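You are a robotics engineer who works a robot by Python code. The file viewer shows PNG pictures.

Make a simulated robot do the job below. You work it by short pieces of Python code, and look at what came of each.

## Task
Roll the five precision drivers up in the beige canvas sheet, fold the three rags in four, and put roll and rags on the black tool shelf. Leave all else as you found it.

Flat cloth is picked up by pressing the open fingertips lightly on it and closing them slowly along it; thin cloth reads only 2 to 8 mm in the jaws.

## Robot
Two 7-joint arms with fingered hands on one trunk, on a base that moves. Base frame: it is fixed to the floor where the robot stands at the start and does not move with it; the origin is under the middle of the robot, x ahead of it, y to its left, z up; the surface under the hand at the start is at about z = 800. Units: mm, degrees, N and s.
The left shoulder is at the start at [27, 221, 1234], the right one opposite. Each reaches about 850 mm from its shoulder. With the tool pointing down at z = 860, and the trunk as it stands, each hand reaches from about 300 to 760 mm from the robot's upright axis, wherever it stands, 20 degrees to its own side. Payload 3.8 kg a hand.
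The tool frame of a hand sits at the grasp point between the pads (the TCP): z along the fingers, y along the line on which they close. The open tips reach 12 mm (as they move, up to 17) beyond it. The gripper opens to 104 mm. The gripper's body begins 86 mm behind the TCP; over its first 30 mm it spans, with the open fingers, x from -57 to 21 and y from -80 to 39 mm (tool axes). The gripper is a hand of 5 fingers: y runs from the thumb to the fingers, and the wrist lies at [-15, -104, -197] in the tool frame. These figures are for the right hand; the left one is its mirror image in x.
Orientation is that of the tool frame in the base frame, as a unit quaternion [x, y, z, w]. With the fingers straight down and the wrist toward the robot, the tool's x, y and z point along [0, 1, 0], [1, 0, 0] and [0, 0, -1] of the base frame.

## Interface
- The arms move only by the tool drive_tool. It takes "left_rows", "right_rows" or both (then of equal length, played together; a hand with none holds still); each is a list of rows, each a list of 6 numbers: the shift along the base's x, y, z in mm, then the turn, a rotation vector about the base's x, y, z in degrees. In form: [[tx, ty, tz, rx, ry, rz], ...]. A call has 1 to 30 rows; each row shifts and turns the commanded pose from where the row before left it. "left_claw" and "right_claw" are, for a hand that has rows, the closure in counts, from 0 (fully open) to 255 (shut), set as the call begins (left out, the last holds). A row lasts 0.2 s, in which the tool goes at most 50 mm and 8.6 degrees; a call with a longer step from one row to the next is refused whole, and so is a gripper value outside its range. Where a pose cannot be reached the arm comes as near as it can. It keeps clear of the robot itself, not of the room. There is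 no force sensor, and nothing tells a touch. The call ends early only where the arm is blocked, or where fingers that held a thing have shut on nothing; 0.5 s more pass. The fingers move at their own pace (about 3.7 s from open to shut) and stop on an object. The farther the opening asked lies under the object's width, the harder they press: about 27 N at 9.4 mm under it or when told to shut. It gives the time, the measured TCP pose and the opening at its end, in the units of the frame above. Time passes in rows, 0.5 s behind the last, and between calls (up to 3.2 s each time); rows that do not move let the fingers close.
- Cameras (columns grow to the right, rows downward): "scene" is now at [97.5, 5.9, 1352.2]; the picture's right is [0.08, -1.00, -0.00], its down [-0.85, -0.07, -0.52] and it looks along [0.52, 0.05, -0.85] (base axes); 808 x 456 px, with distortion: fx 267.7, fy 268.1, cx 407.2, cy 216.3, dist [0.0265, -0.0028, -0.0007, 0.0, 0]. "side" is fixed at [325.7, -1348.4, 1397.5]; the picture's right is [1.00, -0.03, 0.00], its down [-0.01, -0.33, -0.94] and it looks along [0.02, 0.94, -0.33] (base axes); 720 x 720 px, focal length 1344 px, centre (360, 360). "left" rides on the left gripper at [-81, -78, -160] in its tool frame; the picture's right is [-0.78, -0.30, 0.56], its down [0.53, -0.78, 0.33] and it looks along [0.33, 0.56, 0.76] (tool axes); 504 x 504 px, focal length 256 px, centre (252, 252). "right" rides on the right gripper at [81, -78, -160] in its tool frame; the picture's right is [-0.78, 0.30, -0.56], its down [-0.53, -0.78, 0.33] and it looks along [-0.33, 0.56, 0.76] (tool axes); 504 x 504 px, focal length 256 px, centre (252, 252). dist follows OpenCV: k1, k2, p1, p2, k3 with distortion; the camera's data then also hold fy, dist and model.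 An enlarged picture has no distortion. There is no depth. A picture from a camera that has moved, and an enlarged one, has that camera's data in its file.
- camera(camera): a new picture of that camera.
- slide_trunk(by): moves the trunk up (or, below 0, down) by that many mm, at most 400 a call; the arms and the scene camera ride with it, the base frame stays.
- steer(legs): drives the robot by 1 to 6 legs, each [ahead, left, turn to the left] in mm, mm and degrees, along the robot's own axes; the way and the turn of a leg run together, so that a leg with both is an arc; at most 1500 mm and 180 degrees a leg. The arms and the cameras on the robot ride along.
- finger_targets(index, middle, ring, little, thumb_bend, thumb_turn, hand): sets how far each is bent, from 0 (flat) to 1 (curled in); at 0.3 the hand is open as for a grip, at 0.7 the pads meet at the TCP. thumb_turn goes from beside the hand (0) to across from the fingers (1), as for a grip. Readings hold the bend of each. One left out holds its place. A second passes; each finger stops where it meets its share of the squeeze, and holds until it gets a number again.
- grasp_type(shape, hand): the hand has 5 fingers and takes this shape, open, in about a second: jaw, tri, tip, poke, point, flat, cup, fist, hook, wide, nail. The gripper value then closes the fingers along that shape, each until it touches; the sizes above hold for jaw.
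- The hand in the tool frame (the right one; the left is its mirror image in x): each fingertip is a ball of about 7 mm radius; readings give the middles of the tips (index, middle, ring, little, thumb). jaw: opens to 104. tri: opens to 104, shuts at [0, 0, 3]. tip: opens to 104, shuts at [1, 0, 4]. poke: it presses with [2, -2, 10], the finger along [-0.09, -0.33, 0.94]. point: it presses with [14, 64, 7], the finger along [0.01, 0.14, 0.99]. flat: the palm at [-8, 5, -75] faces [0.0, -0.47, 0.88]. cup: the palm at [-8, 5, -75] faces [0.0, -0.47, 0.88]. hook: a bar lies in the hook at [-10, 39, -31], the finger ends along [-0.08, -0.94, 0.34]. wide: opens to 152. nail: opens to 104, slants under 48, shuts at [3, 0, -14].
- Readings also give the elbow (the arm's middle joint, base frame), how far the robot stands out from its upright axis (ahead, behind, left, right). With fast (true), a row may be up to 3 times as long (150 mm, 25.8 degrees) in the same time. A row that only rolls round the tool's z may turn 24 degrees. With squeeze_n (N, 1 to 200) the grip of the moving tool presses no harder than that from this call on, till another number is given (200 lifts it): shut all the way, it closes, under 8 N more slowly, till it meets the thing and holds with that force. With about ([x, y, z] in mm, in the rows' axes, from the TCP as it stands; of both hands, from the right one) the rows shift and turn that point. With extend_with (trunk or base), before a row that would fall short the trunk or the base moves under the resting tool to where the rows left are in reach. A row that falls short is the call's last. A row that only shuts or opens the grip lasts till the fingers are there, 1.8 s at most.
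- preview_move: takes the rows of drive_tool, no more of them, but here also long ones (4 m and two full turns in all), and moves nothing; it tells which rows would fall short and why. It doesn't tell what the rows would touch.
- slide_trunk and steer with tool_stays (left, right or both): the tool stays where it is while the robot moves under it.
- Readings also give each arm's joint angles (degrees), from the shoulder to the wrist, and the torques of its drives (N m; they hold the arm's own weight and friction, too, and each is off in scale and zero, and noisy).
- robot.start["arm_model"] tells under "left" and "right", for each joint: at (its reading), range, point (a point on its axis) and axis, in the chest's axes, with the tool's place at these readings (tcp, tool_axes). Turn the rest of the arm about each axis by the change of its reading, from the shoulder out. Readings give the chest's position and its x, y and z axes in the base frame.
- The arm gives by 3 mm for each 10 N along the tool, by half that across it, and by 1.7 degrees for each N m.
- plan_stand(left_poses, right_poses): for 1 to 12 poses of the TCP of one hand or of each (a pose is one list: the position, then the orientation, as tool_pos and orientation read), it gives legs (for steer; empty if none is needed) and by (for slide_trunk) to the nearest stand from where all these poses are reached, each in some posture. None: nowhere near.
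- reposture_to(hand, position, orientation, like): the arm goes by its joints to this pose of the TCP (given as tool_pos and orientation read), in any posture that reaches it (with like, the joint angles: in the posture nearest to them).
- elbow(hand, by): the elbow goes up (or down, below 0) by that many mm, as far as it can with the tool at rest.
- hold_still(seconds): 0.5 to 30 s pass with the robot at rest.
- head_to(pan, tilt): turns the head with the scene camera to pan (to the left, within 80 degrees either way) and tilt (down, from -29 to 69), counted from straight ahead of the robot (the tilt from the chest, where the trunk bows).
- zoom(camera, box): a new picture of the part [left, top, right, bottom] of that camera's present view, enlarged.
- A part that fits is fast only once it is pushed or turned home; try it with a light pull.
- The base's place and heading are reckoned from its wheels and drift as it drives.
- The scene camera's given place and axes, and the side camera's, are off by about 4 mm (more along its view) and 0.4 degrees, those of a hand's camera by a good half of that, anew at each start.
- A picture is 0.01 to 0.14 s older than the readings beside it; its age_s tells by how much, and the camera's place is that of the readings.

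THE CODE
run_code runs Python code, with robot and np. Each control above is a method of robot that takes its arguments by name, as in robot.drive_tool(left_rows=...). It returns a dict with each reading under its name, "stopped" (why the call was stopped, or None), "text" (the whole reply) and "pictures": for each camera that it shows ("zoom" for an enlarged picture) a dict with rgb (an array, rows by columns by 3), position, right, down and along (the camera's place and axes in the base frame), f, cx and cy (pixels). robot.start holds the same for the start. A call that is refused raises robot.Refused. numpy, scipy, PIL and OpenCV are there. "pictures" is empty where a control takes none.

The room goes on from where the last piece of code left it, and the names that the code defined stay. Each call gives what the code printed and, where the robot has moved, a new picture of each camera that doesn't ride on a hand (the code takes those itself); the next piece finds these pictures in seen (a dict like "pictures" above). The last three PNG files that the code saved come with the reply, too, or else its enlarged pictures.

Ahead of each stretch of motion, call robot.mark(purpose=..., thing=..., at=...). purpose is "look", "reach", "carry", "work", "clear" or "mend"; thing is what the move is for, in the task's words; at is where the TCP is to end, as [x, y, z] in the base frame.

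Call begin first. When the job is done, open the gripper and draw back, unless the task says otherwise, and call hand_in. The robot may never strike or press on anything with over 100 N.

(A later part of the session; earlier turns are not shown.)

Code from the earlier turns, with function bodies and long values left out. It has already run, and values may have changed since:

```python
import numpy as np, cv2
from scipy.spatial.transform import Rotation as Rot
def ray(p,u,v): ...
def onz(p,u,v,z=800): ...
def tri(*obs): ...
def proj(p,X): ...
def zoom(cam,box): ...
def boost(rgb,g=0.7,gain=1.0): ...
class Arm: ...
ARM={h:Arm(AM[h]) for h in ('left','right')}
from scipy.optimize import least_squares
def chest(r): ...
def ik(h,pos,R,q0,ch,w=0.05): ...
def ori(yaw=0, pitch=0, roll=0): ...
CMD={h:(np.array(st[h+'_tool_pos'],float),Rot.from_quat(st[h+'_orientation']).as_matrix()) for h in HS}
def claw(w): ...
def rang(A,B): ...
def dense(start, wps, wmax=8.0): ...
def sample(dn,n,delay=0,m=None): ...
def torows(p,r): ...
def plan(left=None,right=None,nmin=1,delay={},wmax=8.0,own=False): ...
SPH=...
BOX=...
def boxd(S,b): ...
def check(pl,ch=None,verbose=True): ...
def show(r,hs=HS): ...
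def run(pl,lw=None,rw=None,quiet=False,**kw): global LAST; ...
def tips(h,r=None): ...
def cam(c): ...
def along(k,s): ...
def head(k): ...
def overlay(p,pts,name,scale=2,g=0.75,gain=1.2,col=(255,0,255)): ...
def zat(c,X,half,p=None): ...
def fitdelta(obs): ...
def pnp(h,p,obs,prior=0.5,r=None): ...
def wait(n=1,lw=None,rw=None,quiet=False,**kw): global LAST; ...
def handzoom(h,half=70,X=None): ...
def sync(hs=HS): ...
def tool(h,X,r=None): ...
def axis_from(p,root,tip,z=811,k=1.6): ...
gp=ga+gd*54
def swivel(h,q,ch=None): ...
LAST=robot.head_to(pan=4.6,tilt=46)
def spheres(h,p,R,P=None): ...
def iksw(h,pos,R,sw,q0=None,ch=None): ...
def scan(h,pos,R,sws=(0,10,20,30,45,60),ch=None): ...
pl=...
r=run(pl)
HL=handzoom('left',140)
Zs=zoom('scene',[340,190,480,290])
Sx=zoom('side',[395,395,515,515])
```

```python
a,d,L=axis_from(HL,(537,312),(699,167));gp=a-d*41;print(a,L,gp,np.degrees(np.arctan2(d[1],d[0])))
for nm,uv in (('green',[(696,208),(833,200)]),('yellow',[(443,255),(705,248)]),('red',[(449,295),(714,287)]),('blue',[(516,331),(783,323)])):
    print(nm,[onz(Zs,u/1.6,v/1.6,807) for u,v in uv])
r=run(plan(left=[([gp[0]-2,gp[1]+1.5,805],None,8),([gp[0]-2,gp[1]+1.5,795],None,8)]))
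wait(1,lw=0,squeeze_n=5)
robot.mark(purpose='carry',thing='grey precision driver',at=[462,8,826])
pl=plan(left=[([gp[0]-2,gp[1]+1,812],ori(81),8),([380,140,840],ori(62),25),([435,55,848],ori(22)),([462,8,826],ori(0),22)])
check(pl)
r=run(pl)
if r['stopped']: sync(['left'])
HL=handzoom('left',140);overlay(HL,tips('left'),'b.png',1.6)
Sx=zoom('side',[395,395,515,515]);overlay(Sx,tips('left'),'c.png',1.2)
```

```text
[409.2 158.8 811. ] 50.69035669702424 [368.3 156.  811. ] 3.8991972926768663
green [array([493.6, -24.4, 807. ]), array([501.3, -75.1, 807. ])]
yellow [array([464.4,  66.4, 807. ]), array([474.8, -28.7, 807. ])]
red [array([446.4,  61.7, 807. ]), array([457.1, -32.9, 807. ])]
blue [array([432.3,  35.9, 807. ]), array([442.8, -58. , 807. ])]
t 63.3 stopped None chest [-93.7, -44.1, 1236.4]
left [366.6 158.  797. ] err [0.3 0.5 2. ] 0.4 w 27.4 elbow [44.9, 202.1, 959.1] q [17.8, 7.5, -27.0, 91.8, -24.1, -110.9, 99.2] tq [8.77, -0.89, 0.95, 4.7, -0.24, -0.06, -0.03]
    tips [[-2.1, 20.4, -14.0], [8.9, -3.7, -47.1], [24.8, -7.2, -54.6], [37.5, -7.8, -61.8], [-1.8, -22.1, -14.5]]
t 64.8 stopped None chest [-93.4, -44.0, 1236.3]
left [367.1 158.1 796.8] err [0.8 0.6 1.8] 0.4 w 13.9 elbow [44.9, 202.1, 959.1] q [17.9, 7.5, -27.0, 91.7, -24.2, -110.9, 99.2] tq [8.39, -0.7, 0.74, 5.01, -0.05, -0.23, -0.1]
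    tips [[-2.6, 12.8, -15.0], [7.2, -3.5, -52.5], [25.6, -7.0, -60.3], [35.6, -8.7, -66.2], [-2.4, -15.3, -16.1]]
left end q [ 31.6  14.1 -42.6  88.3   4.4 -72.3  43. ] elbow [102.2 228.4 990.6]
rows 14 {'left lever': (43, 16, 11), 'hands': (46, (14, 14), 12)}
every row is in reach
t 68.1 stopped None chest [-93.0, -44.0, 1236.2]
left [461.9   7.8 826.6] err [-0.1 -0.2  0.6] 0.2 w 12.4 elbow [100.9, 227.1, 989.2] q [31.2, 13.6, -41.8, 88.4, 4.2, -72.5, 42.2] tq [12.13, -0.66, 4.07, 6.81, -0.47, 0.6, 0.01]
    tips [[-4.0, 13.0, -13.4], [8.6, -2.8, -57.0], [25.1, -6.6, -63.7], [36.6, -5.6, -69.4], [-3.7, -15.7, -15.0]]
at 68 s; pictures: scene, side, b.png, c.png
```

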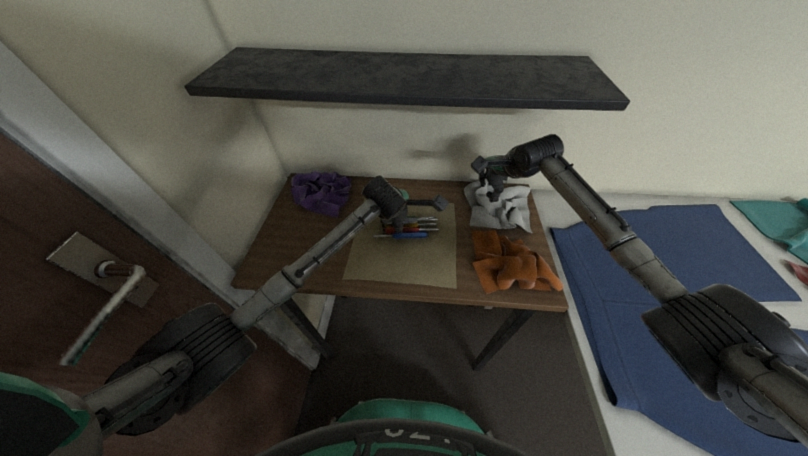

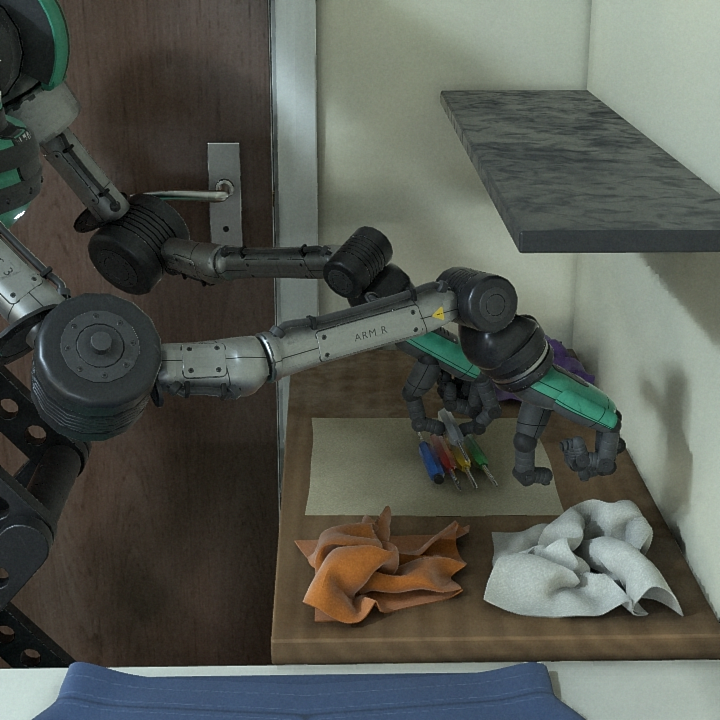

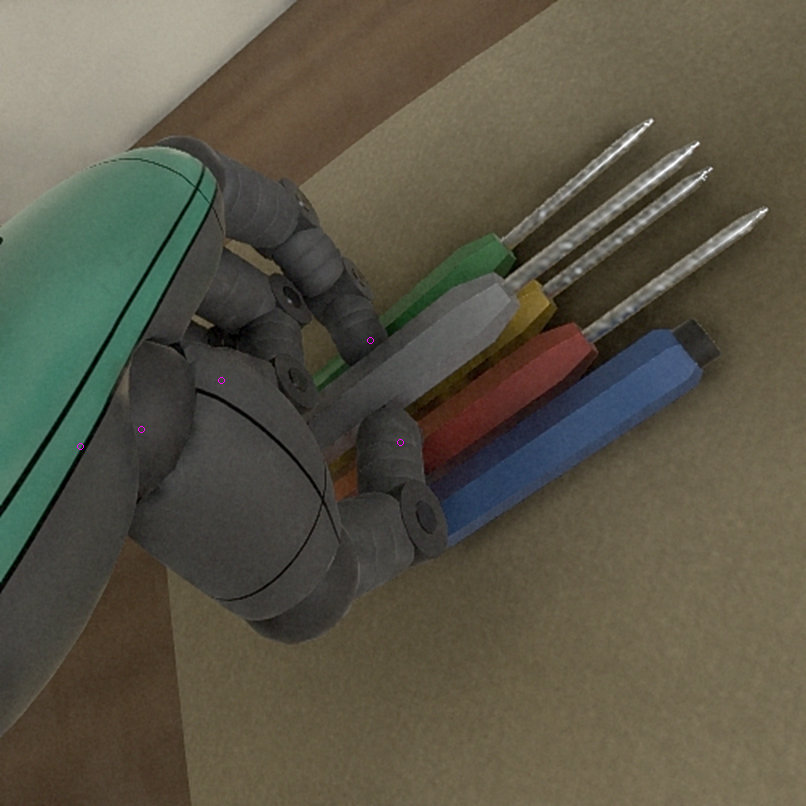

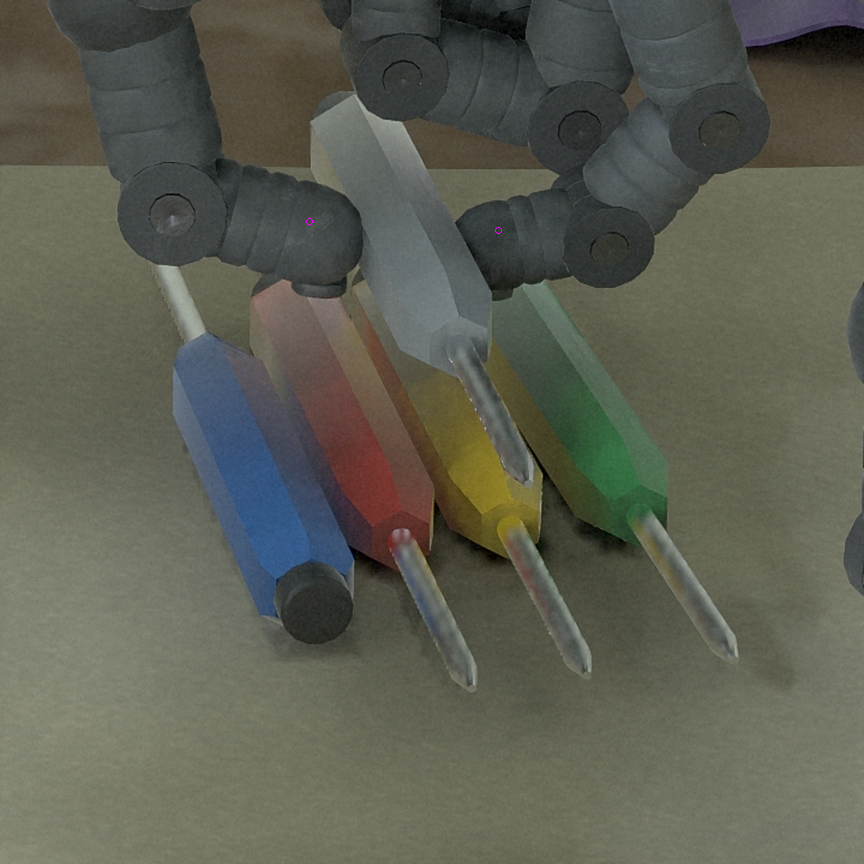

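```python
run(plan(left=[([461.8,8,813.5],None,6)]),quiet=False)
robot.mark(purpose='clear',thing='grey precision driver',at=[464,12,842])
wait(1,lw=27,quiet=True)
pl=plan(left=[([463,11,842],None,16),([500,70,856],ori(-6)),([538,103,850],ori(-15),25)],right=[([546,-150,868],None,25),([541,-107,850],ori(15),25)],delay={'right':3})
check(pl)
```

```text
t 69.3 stopped None chest [-93.0, -43.9, 1235.9]
left [461.5   8.6 813.4] err [-0.3  0.6 -0.1] 0.3 w 12.4 elbow [100.0, 228.1, 989.2] q [31.2, 14.1, -43.1, 86.9, 4.1, -70.7, 43.6] tq [12.67, -0.9, 3.57, 6.72, -0.32, 0.45, -0.04]
    tips [[-4.0, 13.0, -13.4], [8.6, -2.8, -57.0], [25.1, -4.8, -63.9], [36.6, -5.6, -69.4], [-3.7, -15.7, -15.0]]
left end q [ 41.6  22.1 -36.1  74.8  30.1 -60.7  12.1] elbow [ 137.1  270.4 1030.5]
right end q [ 46.4  13.3 -43.3  69.3  24.  -60.9  20.6] elbow [ 158.8 -312.8 1037. ]
rows 9 {'right shelf': (22, 11, 0), 'hands': (32, (14, 14), 9), 'left lever': (3, 16, 8), 'left shelf': (43, 11, 9)}
every row is in reach
at 71 s; pictures: scene, side
```

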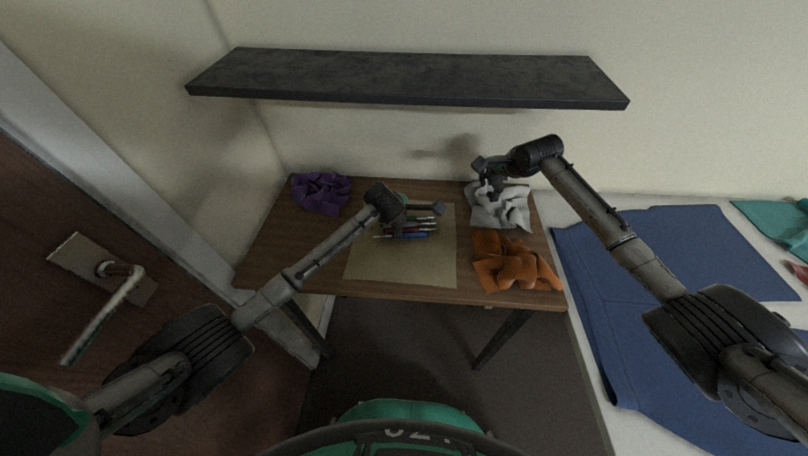

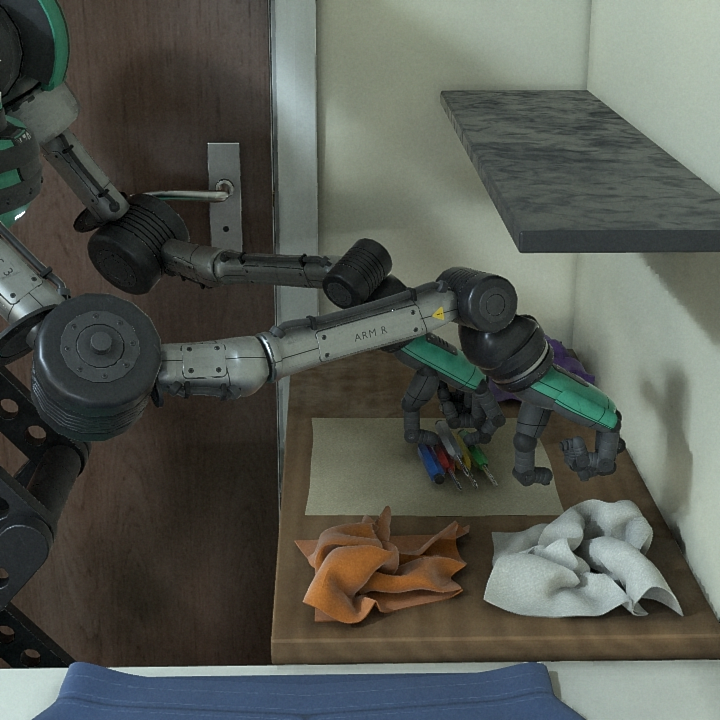

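```python
r=run(plan(left=[([466,16,846],None,16)]),quiet=True)
scan('left',CMD['left'][0],CMD['left'][1],(0,10,20,30));print(LAST['left_elbow'])
LAST=robot.elbow(hand='left',by=-22);show(LAST,['left'])
pl=plan(left=[([500,65,856],ori(-6)),([538,103,850],ori(-15),25)],right=[([546,-150,868],None,25),([541,-107,850],ori(15),25)],delay={'right':1})
check(pl)
```

```text
sw 0 [ 20.7  -5.9 -18.4  90.6 -12.  -73.7  19.1] 0.0 [ 59.7 137.3 965.6]
  sw 10 [ 23.5   1.  -25.   90.6  -6.5 -74.8  26. ] 0.0 [ 72.3 169.4 968.4]
  sw 20 [ 27.    7.6 -31.9  90.6  -0.9 -75.2  33. ] 0.0 [ 86.7 199.8 976.6]
  sw 30 [ 31.4  13.6 -39.3  90.6   4.8 -75.   39.9] 0.0 [102.6 227.4 990. ]
[107.0, 233.9, 994.0]
t 72.7 stopped None chest [-93.4, -44.4, 1236.5]
left [466.2  15.5 846. ] err [ 0.2 -0.5  0. ] 0.3 w 27.1 elbow [84.0, 194.1, 975.0] q [26.3, 6.3, -30.4, 90.4, -1.7, -75.1, 31.7] tq [11.99, -1.56, 2.1, 6.8, -0.36, 0.64, -0.05]
    tips [[-1.7, 20.1, -13.9], [7.9, -3.0, -48.1], [24.5, -7.1, -55.2], [35.9, -7.3, -63.0], [-2.2, -22.0, -14.8]]
left end q [ 36.8  14.3 -23.8  74.6  22.4 -64.1   3.9] elbow [ 127.   237.  1010.8]
right end q [ 46.4  13.2 -43.3  69.1  24.  -60.8  20.6] elbow [ 158.7 -312.7 1037.6]
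rows 7 {'right shelf': (22, 11, 0), 'hands': (32, (14, 14), 7), 'left lever': (37, 16, 7), 'left shelf': (43, 11, 7)}
every row is in reach
at 73 s; pictures: scene, side
```

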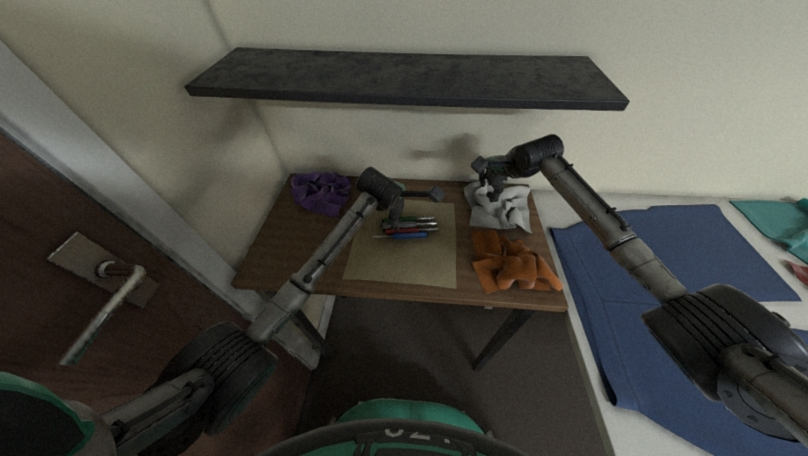

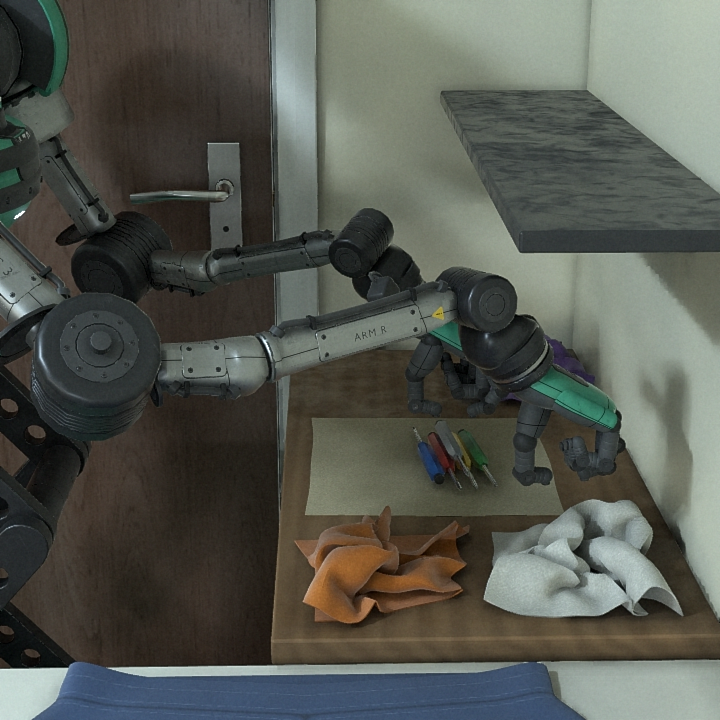

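```python
robot.mark(purpose='reach',thing='far edge of the beige canvas sheet',at=[541,-107,828])
r=run(pl,quiet=True)
if r['stopped']: sync()
robot.grasp_type(shape='jaw',hand='right');LAST=robot.grasp_type(shape='jaw',hand='left')
pl=plan(left=[([538,103,828],None,2)],right=[([541,-107,828],None,2)])
r=run(pl,lw=30,rw=30,squeeze_n=30)
HL=handzoom('left',150);overlay(HL,tips('left'),'a.png',1.6)
HR=handzoom('right',150);overlay(HR,tips('right'),'b.png',1.6)
Sx=zoom('side',[400,360,600,560]);overlay(Sx,np.r_[tips('left'),tips('right')],'c.png',1.3)
```

```text
t 81.0 stopped None chest [-93.0, -43.9, 1236.3]
left [538.1 103.1 827.9] err [ 0.1  0.1 -0.1] 0.3 w 28.1 elbow [128.0, 242.9, 1011.9] q [37.3, 15.8, -27.5, 71.8, 23.9, -60.3, 5.8] tq [14.61, 0.94, 3.52, 6.4, 0.01, 0.75, -0.03]
    tips [[-5.9, 22.0, 3.9], [10.7, 23.2, 4.3], [26.6, 23.0, -0.7], [43.1, 25.2, -12.3], [0.3, -22.4, 3.2]]
right [ 540.6 -107.2  827.9] err [-0.4 -0.2 -0.1] 0.3 w 29.8 elbow [156.1, -308.1, 1033.0] q [45.3, 12.3, -43.3, 66.3, 23.4, -57.8, 19.7] tq [16.2, -1.59, 5.57, 6.13, -0.08, 0.93, -0.02]
    tips [[6.3, 21.6, 3.4], [-11.2, 22.2, 3.5], [-28.0, 23.8, 0.2], [-42.6, 25.7, -11.9], [0.0, -23.1, 3.3]]
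at 81 s; pictures: scene, side, a.png, b.png, c.png
```

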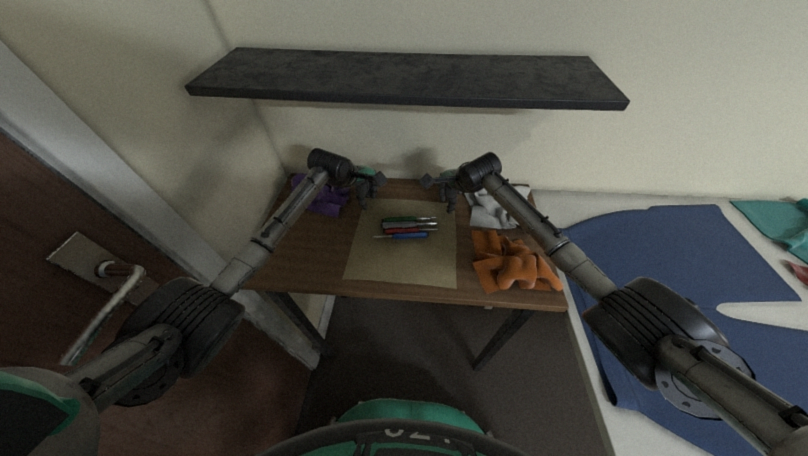

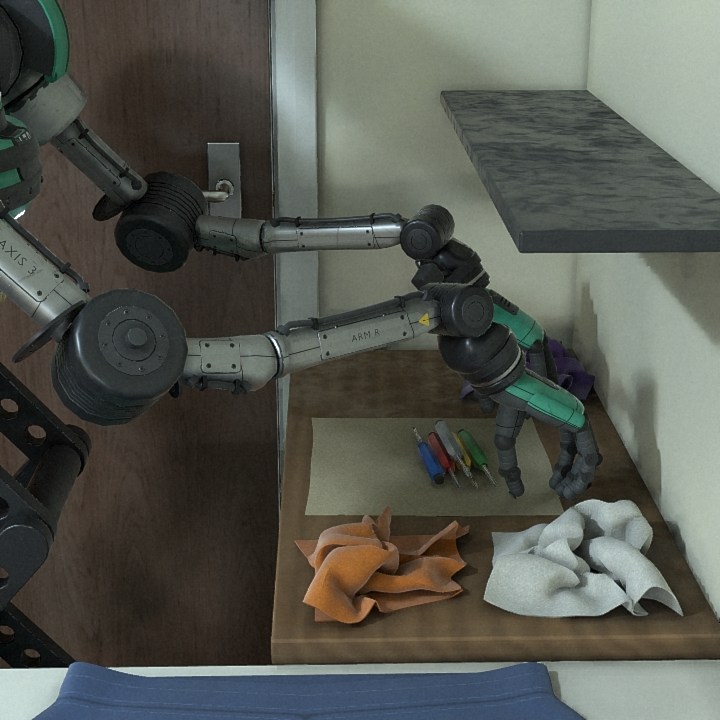

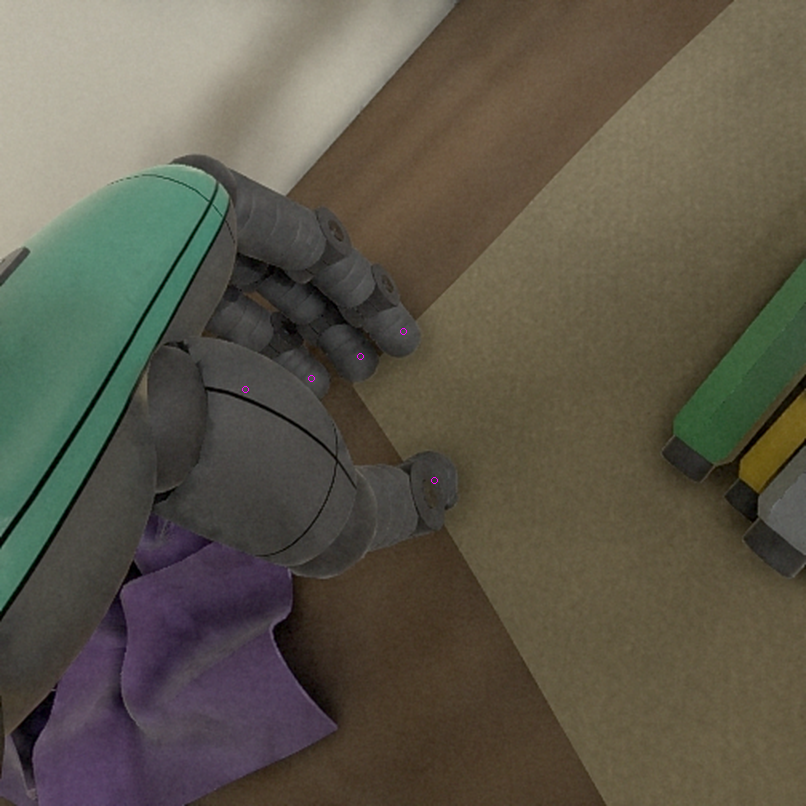

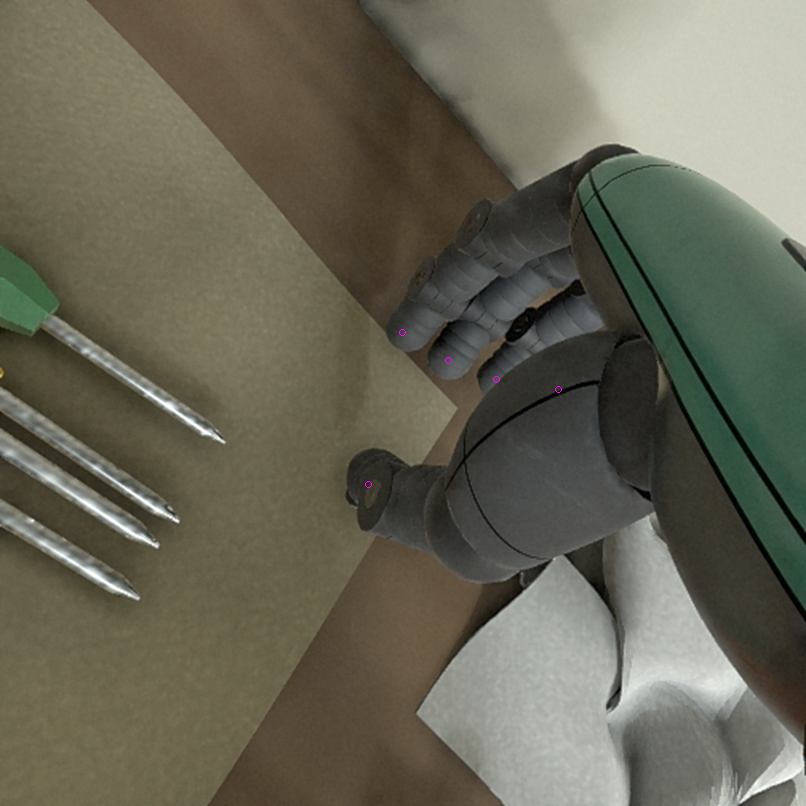

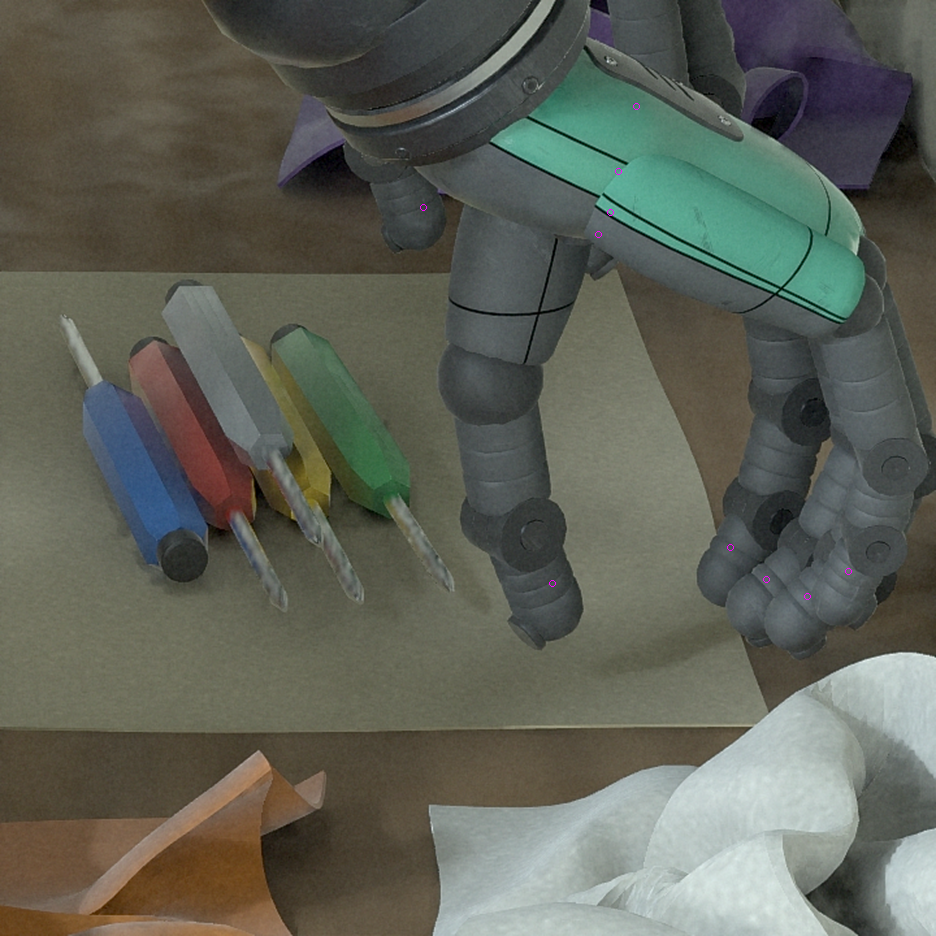

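```python
k=1.6
print('R corner',onz(HR,457/k,408/k,804.5),'R far edge',onz(HR,340/k,283/k,804.5),'side',onz(HR,330/k,610/k,804.5));print(tips('right')[[0,1,4]])
print('L far edge',onz(HL,425/k,312/k,804),'side',onz(HL,358/k,392/k,804),onz(HL,460/k,548/k,804));print(tips('left')[[0,1,4]])
```

```text
R corner [ 568.3 -131.8  804.5] R far edge [569.3 -74.1 804.5] side [ 494.  -131.8  804.5]
[[ 559.8  -95.5  824.4]
 [ 565.  -112.2  824.3]
 [ 518.3 -113.3  824.7]]
L far edge [571.   87.4 804. ] side [567.9 122.8 804. ] [506.2 122.  804. ]
[[557.9  91.8 823.9]
 [563.3 107.5 823.6]
 [516.5 109.1 824.8]]
at 81 s; pictures: none, as the robot has not moved
```

```python
robot.mark(purpose='reach',thing='far edge of the beige canvas sheet',at=[539,-108,812])
r=run(plan(left=[([538.5,102,811.5],None,7)],right=[([539,-109,812.5],None,7)]))
```

```text
t 82.3 stopped None chest [-94.5, -44.2, 1236.5]
left [539.3 101.6 817.1] err [ 0.8 -0.4  5.6] 0.3 w 30.4 elbow [128.0, 240.0, 1011.9] q [37.2, 15.1, -27.8, 69.5, 23.4, -57.9, 5.4] tq [9.59, 1.15, 1.44, 3.87, 0.15, -0.2, 0.0]
    tips [[-5.9, 22.0, 3.9], [11.4, 21.7, 4.8], [26.6, 23.0, -0.7], [43.1, 25.2, -12.3], [0.3, -22.4, 3.2]]
right [ 539.1 -108.2  816.8] err [0.1 0.8 4.3] 0.4 w 30.8 elbow [153.0, -307.0, 1030.0] q [44.5, 12.1, -43.4, 65.1, 22.8, -55.8, 19.7] tq [12.12, -0.73, 3.5, 4.68, 0.32, 0.05, 0.05]
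    tips [[6.3, 21.6, 3.4], [-11.2, 22.2, 3.5], [-28.0, 23.8, 0.2], [-42.6, 25.7, -11.9], [0.0, -23.1, 3.3]]
at 82 s; pictures: scene, side
```

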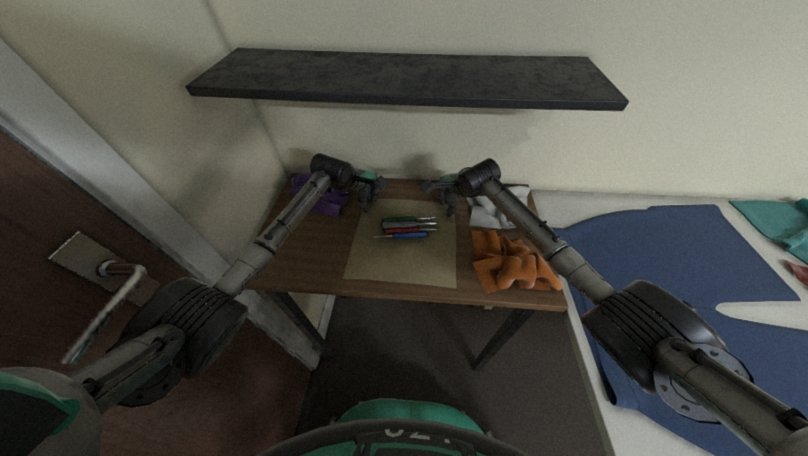

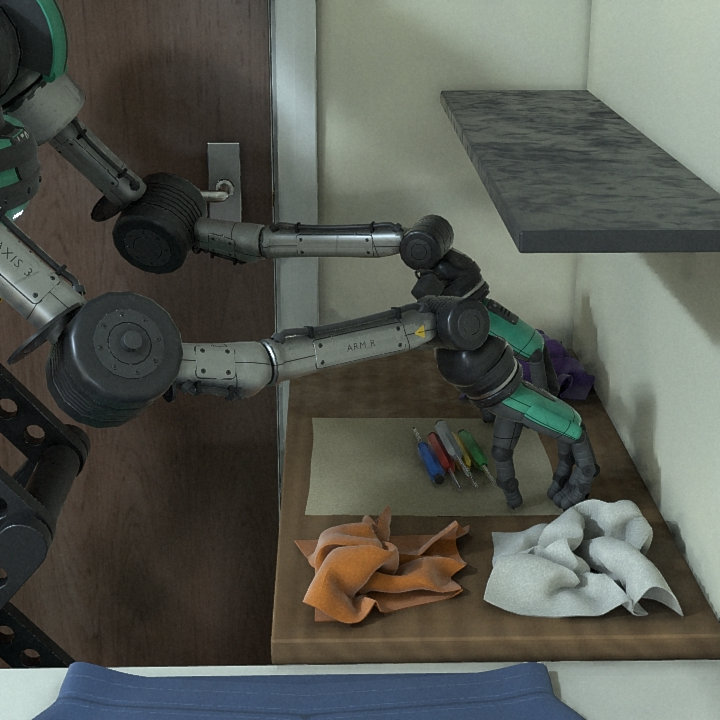

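```python
robot.mark(purpose='work',thing='pinch the far edge of the beige canvas sheet',at=[539,-109,814.5])
r=run(plan(left=[([538.5,102,814.5],None,7)],right=[([539,-109,814.5],None,7)],nmin=1),lw=0,rw=0,squeeze_n=7,quiet=True)
r=wait(1,lw=0,rw=0)
HL=handzoom('left',110);overlay(HL,None,'a.png',1.6)
HR=handzoom('right',110);overlay(HR,None,'b.png',1.6)
Sx=zoom('side',[400,360,600,560]);overlay(Sx,None,'c.png',1.3)
```

```text
t 83.7 stopped None chest [-94.0, -43.9, 1236.4]
left [539.1 100.5 816.9] err [ 0.6 -1.5  2.4] 0.1 w 4.6 elbow [128.0, 239.0, 1011.0] q [37.2, 15.1, -27.8, 69.7, 23.6, -58.1, 5.4] tq [12.39, 2.34, 3.0, 4.52, -0.33, -0.07, -0.17]
    tips [[-6.4, 9.9, 3.8], [11.1, 6.9, 3.9], [28.2, -0.1, 0.2], [43.0, 2.9, -12.2], [0.0, -10.5, 2.3]]
right [ 539.3 -108.   817.9] err [0.3 1.  3.4] 0.4 w 0.0 elbow [153.0, -307.0, 1030.0] q [44.6, 12.1, -43.3, 65.2, 23.1, -55.9, 19.5] tq [12.56, -0.09, 4.08, 4.02, -0.24, -0.17, -0.11]
    tips [[7.0, 8.3, 5.6], [-10.8, 3.2, 4.4], [-27.8, 2.6, 0.0], [-42.5, 2.2, -12.5], [-0.3, -6.2, 4.1]]
at 84 s; pictures: scene, side, a.png, b.png, c.png
```

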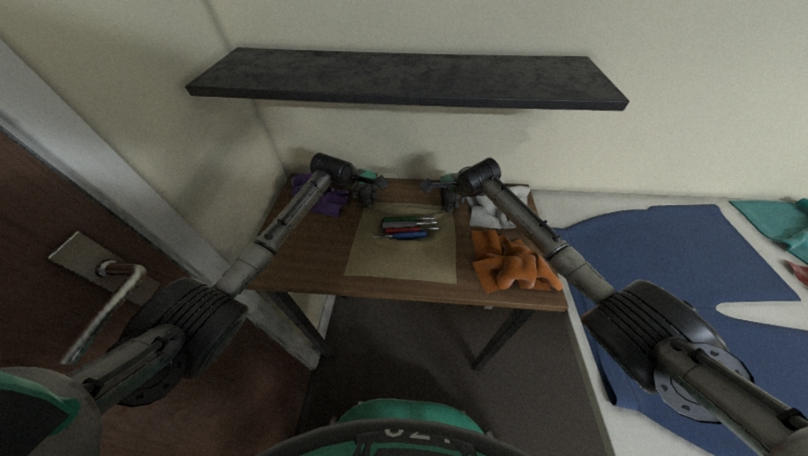

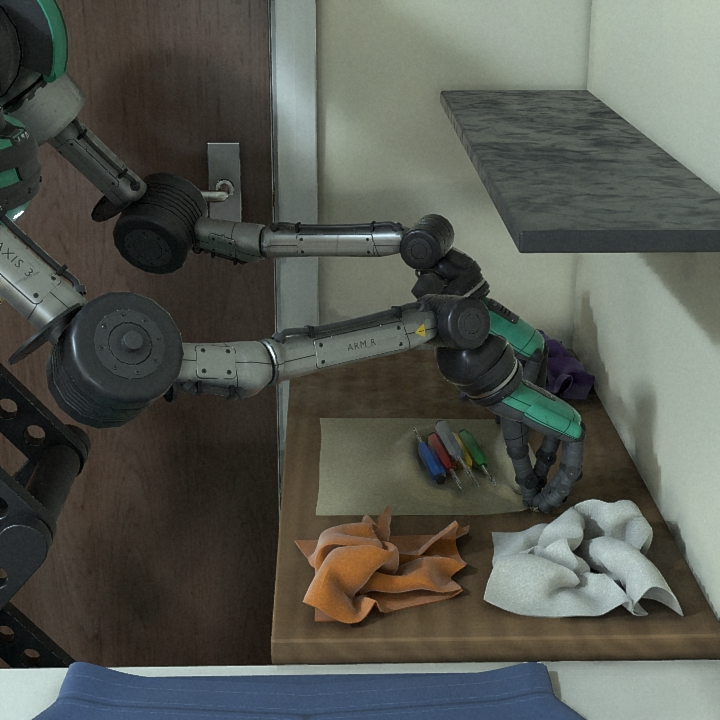

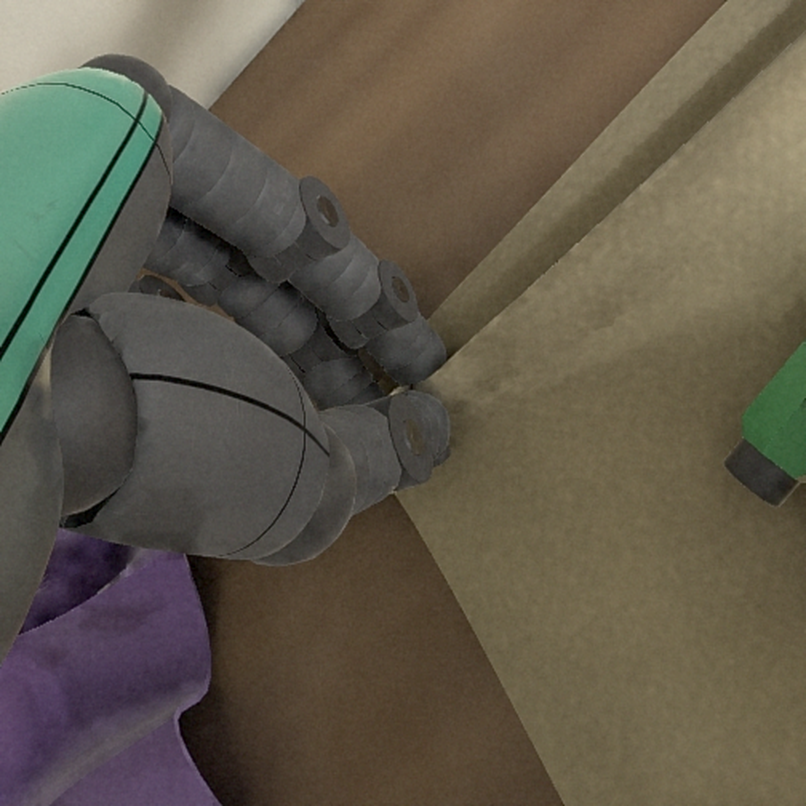

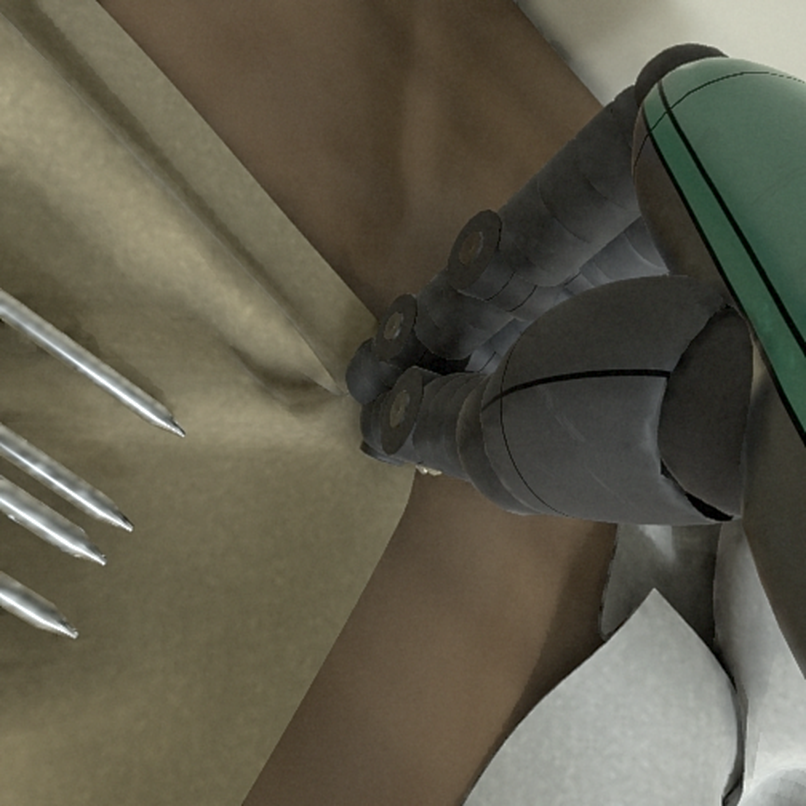

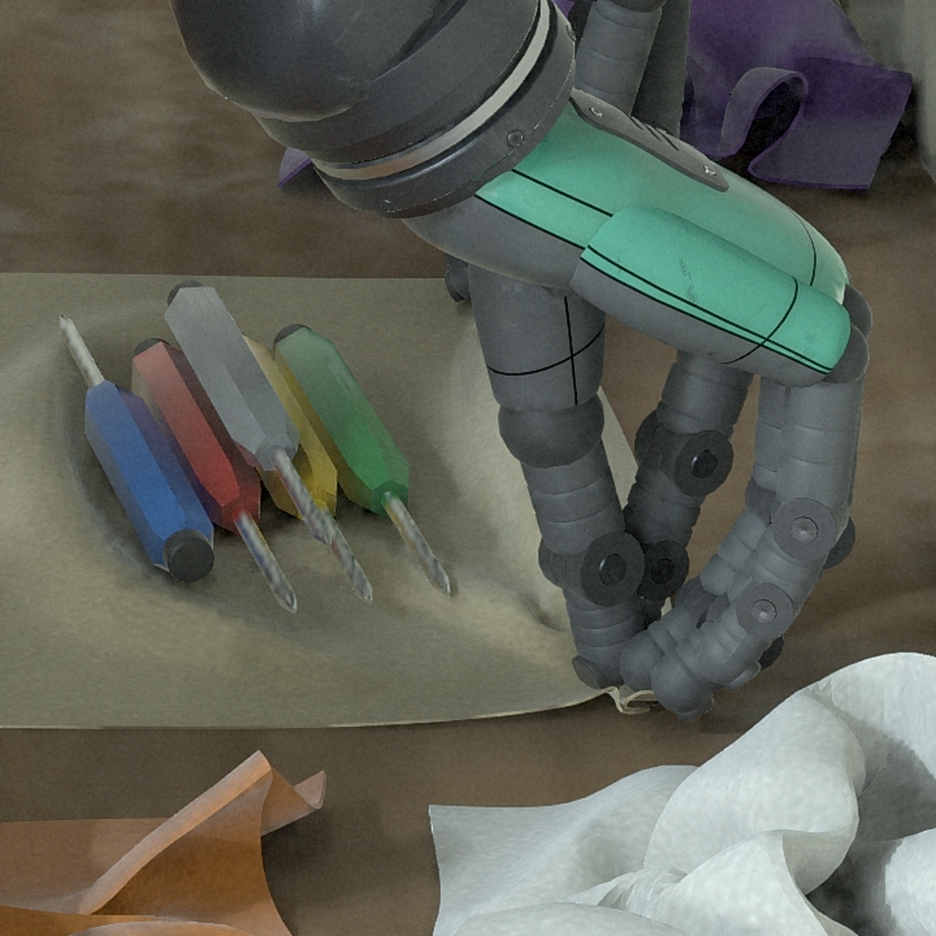

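```python
robot.mark(purpose='work',thing='roll the beige canvas sheet over the drivers',at=[535,-109,832])
r=run(plan(left=[([535,102,832],None,7)],right=[([535.5,-109,832],None,7)]),lw=0,rw=0,squeeze_n=15)
if r['stopped']: sync()
HL=handzoom('left',110);overlay(HL,None,'a.png',1.6)
HR=handzoom('right',110);overlay(HR,None,'b.png',1.6)
Sx=zoom('side',[420,390,590,560]);overlay(Sx,None,'c.png',1.3)
```

```text
t 85.7 stopped None chest [-93.0, -43.8, 1236.2]
left [535.5 102.2 832.2] err [0.5 0.2 0.2] 0.2 w 0.0 elbow [126.0, 244.0, 1010.8] q [36.8, 16.0, -27.3, 73.3, 23.7, -61.0, 6.1] tq [14.59, 1.1, 3.19, 6.09, -0.08, 0.58, -0.04]
    tips [[-8.7, 5.4, 5.3], [11.3, -0.3, 4.2], [28.2, -0.1, 0.2], [42.4, 2.3, -11.8], [-0.9, -5.0, 3.2]]
right [ 534.7 -108.6  832.1] err [-0.8  0.4  0.1] 0.3 w 0.0 elbow [151.8, -313.0, 1030.0] q [44.3, 13.3, -42.9, 69.0, 23.1, -59.1, 20.3] tq [15.95, -0.76, 5.47, 6.09, -0.05, 0.82, -0.03]
    tips [[8.4, 3.9, 3.5], [-11.5, 2.0, 4.0], [-28.4, 1.0, 0.0], [-42.3, 2.5, -11.7], [-1.5, -2.7, 3.6]]
at 88 s; pictures: scene, side, a.png, b.png, c.png
```

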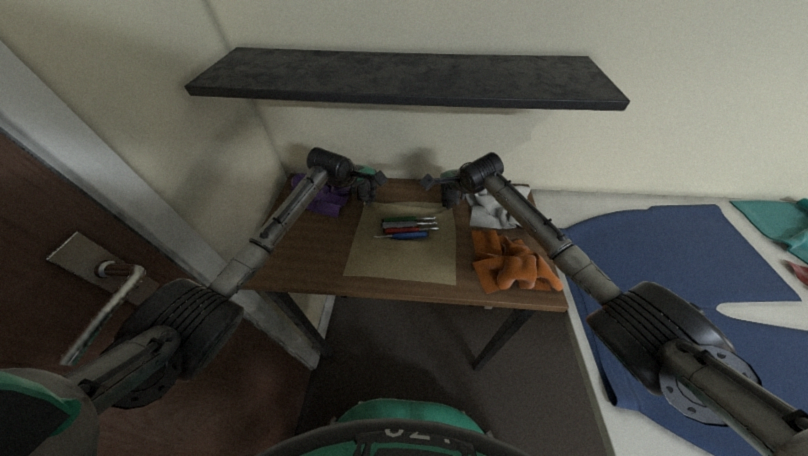

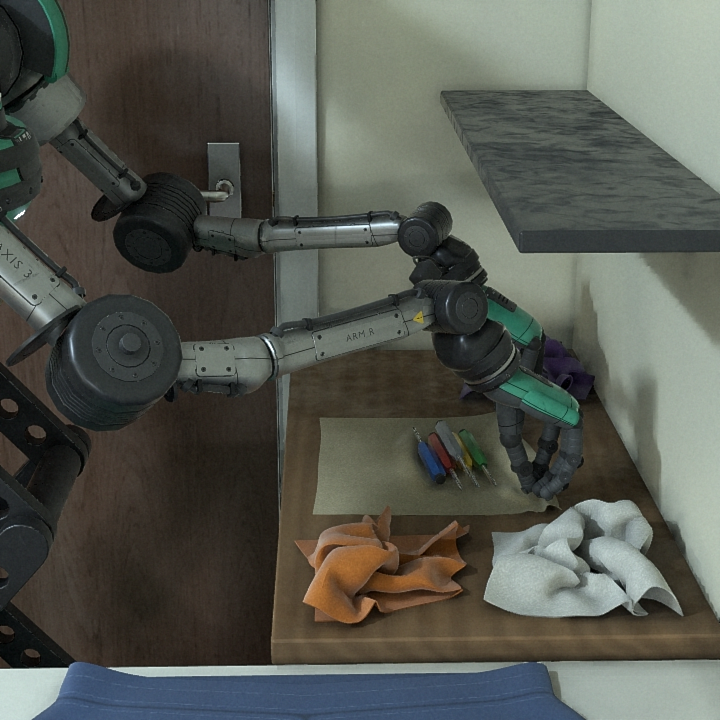

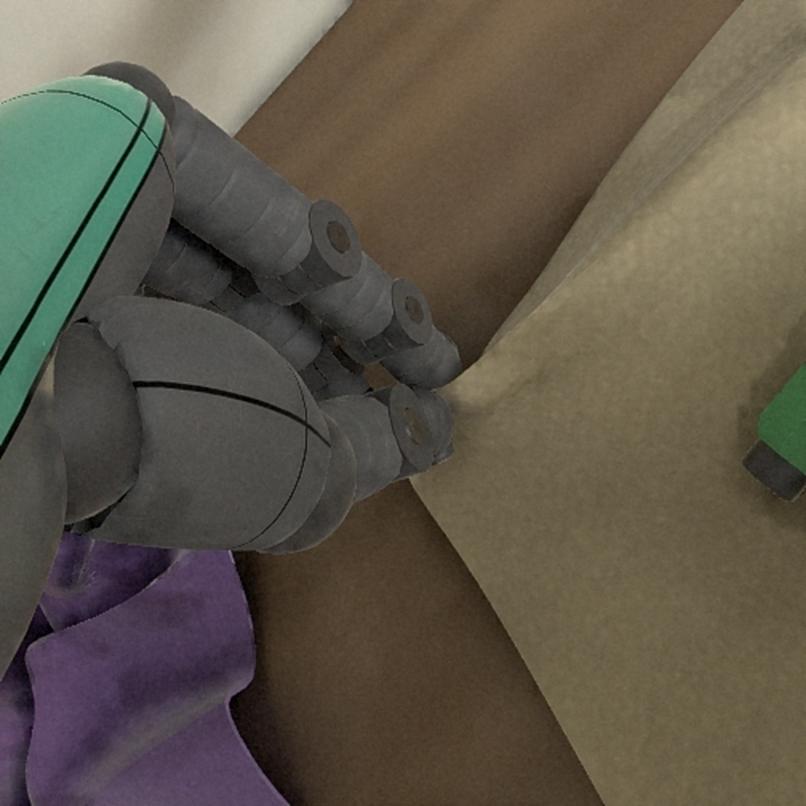

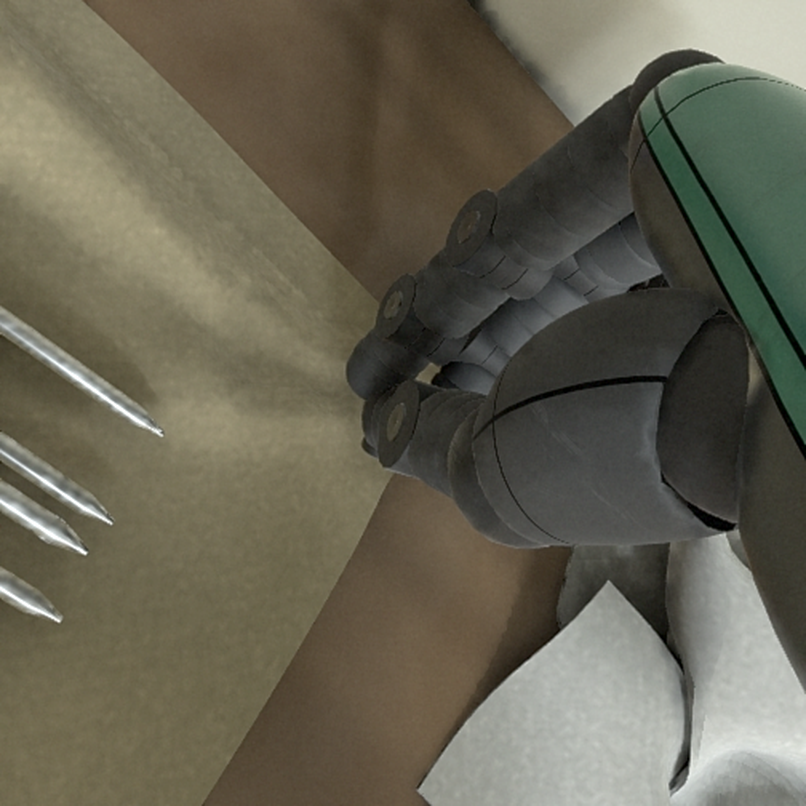

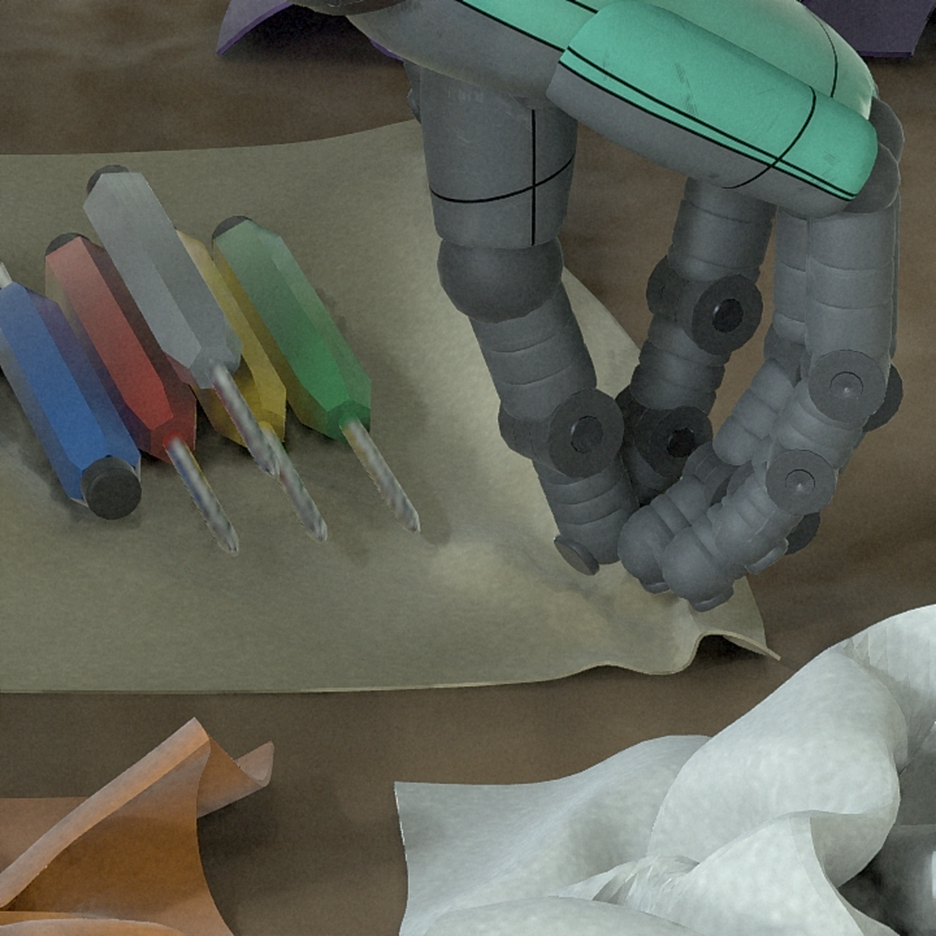

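```python
print('R far edge',onz(HR,372/k,294/k,805),onz(HR,250/k,170/k,805),'side',onz(HR,385/k,487/k,805),onz(HR,300/k,645/k,805))
robot.mark(purpose='mend',thing='far right corner of the beige canvas sheet',at=[528,-108,815])
r=run(plan(right=[([527,-107,828],None,1.6)]),rw=44,quiet=True)
r=run(plan(right=[([527,-107,815.3],None,7)]))
HR=handzoom('right',110);overlay(HR,None,'a.png',1.6)
r=wait(1,rw=0,squeeze_n=15)
HR=handzoom('right',110);overlay(HR,None,'b.png',1.6)
Sx=zoom('side',[420,390,590,560]);overlay(Sx,None,'c.png',1.3)
```

```text
R far edge [566.6 -95.7 805. ] [566.1 -53.7 805. ] side [ 532.5 -126.4  805. ] [ 494.5 -129.9  805. ]
t 91.3 stopped None chest [-93.2, -43.8, 1236.3]
right [ 527.2 -106.5  817.3] err [0.2 0.5 2. ] 0.3 w 43.0 elbow [145.0, -313.1, 1024.0] q [42.5, 13.3, -43.3, 69.3, 21.9, -57.7, 21.0] tq [13.84, -1.21, 4.86, 5.02, -0.07, 0.57, 0.06]
    tips [[6.5, 28.4, 4.9], [-11.3, 28.5, 4.6], [-27.8, 29.1, -0.1], [-42.6, 31.2, -12.6], [0.3, -29.7, 3.3]]
t 94.2 stopped None chest [-93.4, -43.7, 1236.3]
right [ 526.9 -106.4  817. ] err [-0.1  0.6  1.7] 0.2 w 0.0 elbow [145.0, -313.1, 1024.0] q [42.5, 13.3, -43.3, 69.3, 21.8, -57.7, 21.0] tq [14.06, -0.97, 4.58, 5.02, -0.09, 0.51, 0.02]
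    tips [[4.0, 3.2, 3.8], [-11.3, 2.3, 2.8], [-28.2, 0.3, 0.8], [-42.6, 2.3, -11.5], [-3.5, -2.6, 3.6]]
at 95 s; pictures: scene, side, a.png, b.png, c.png
```

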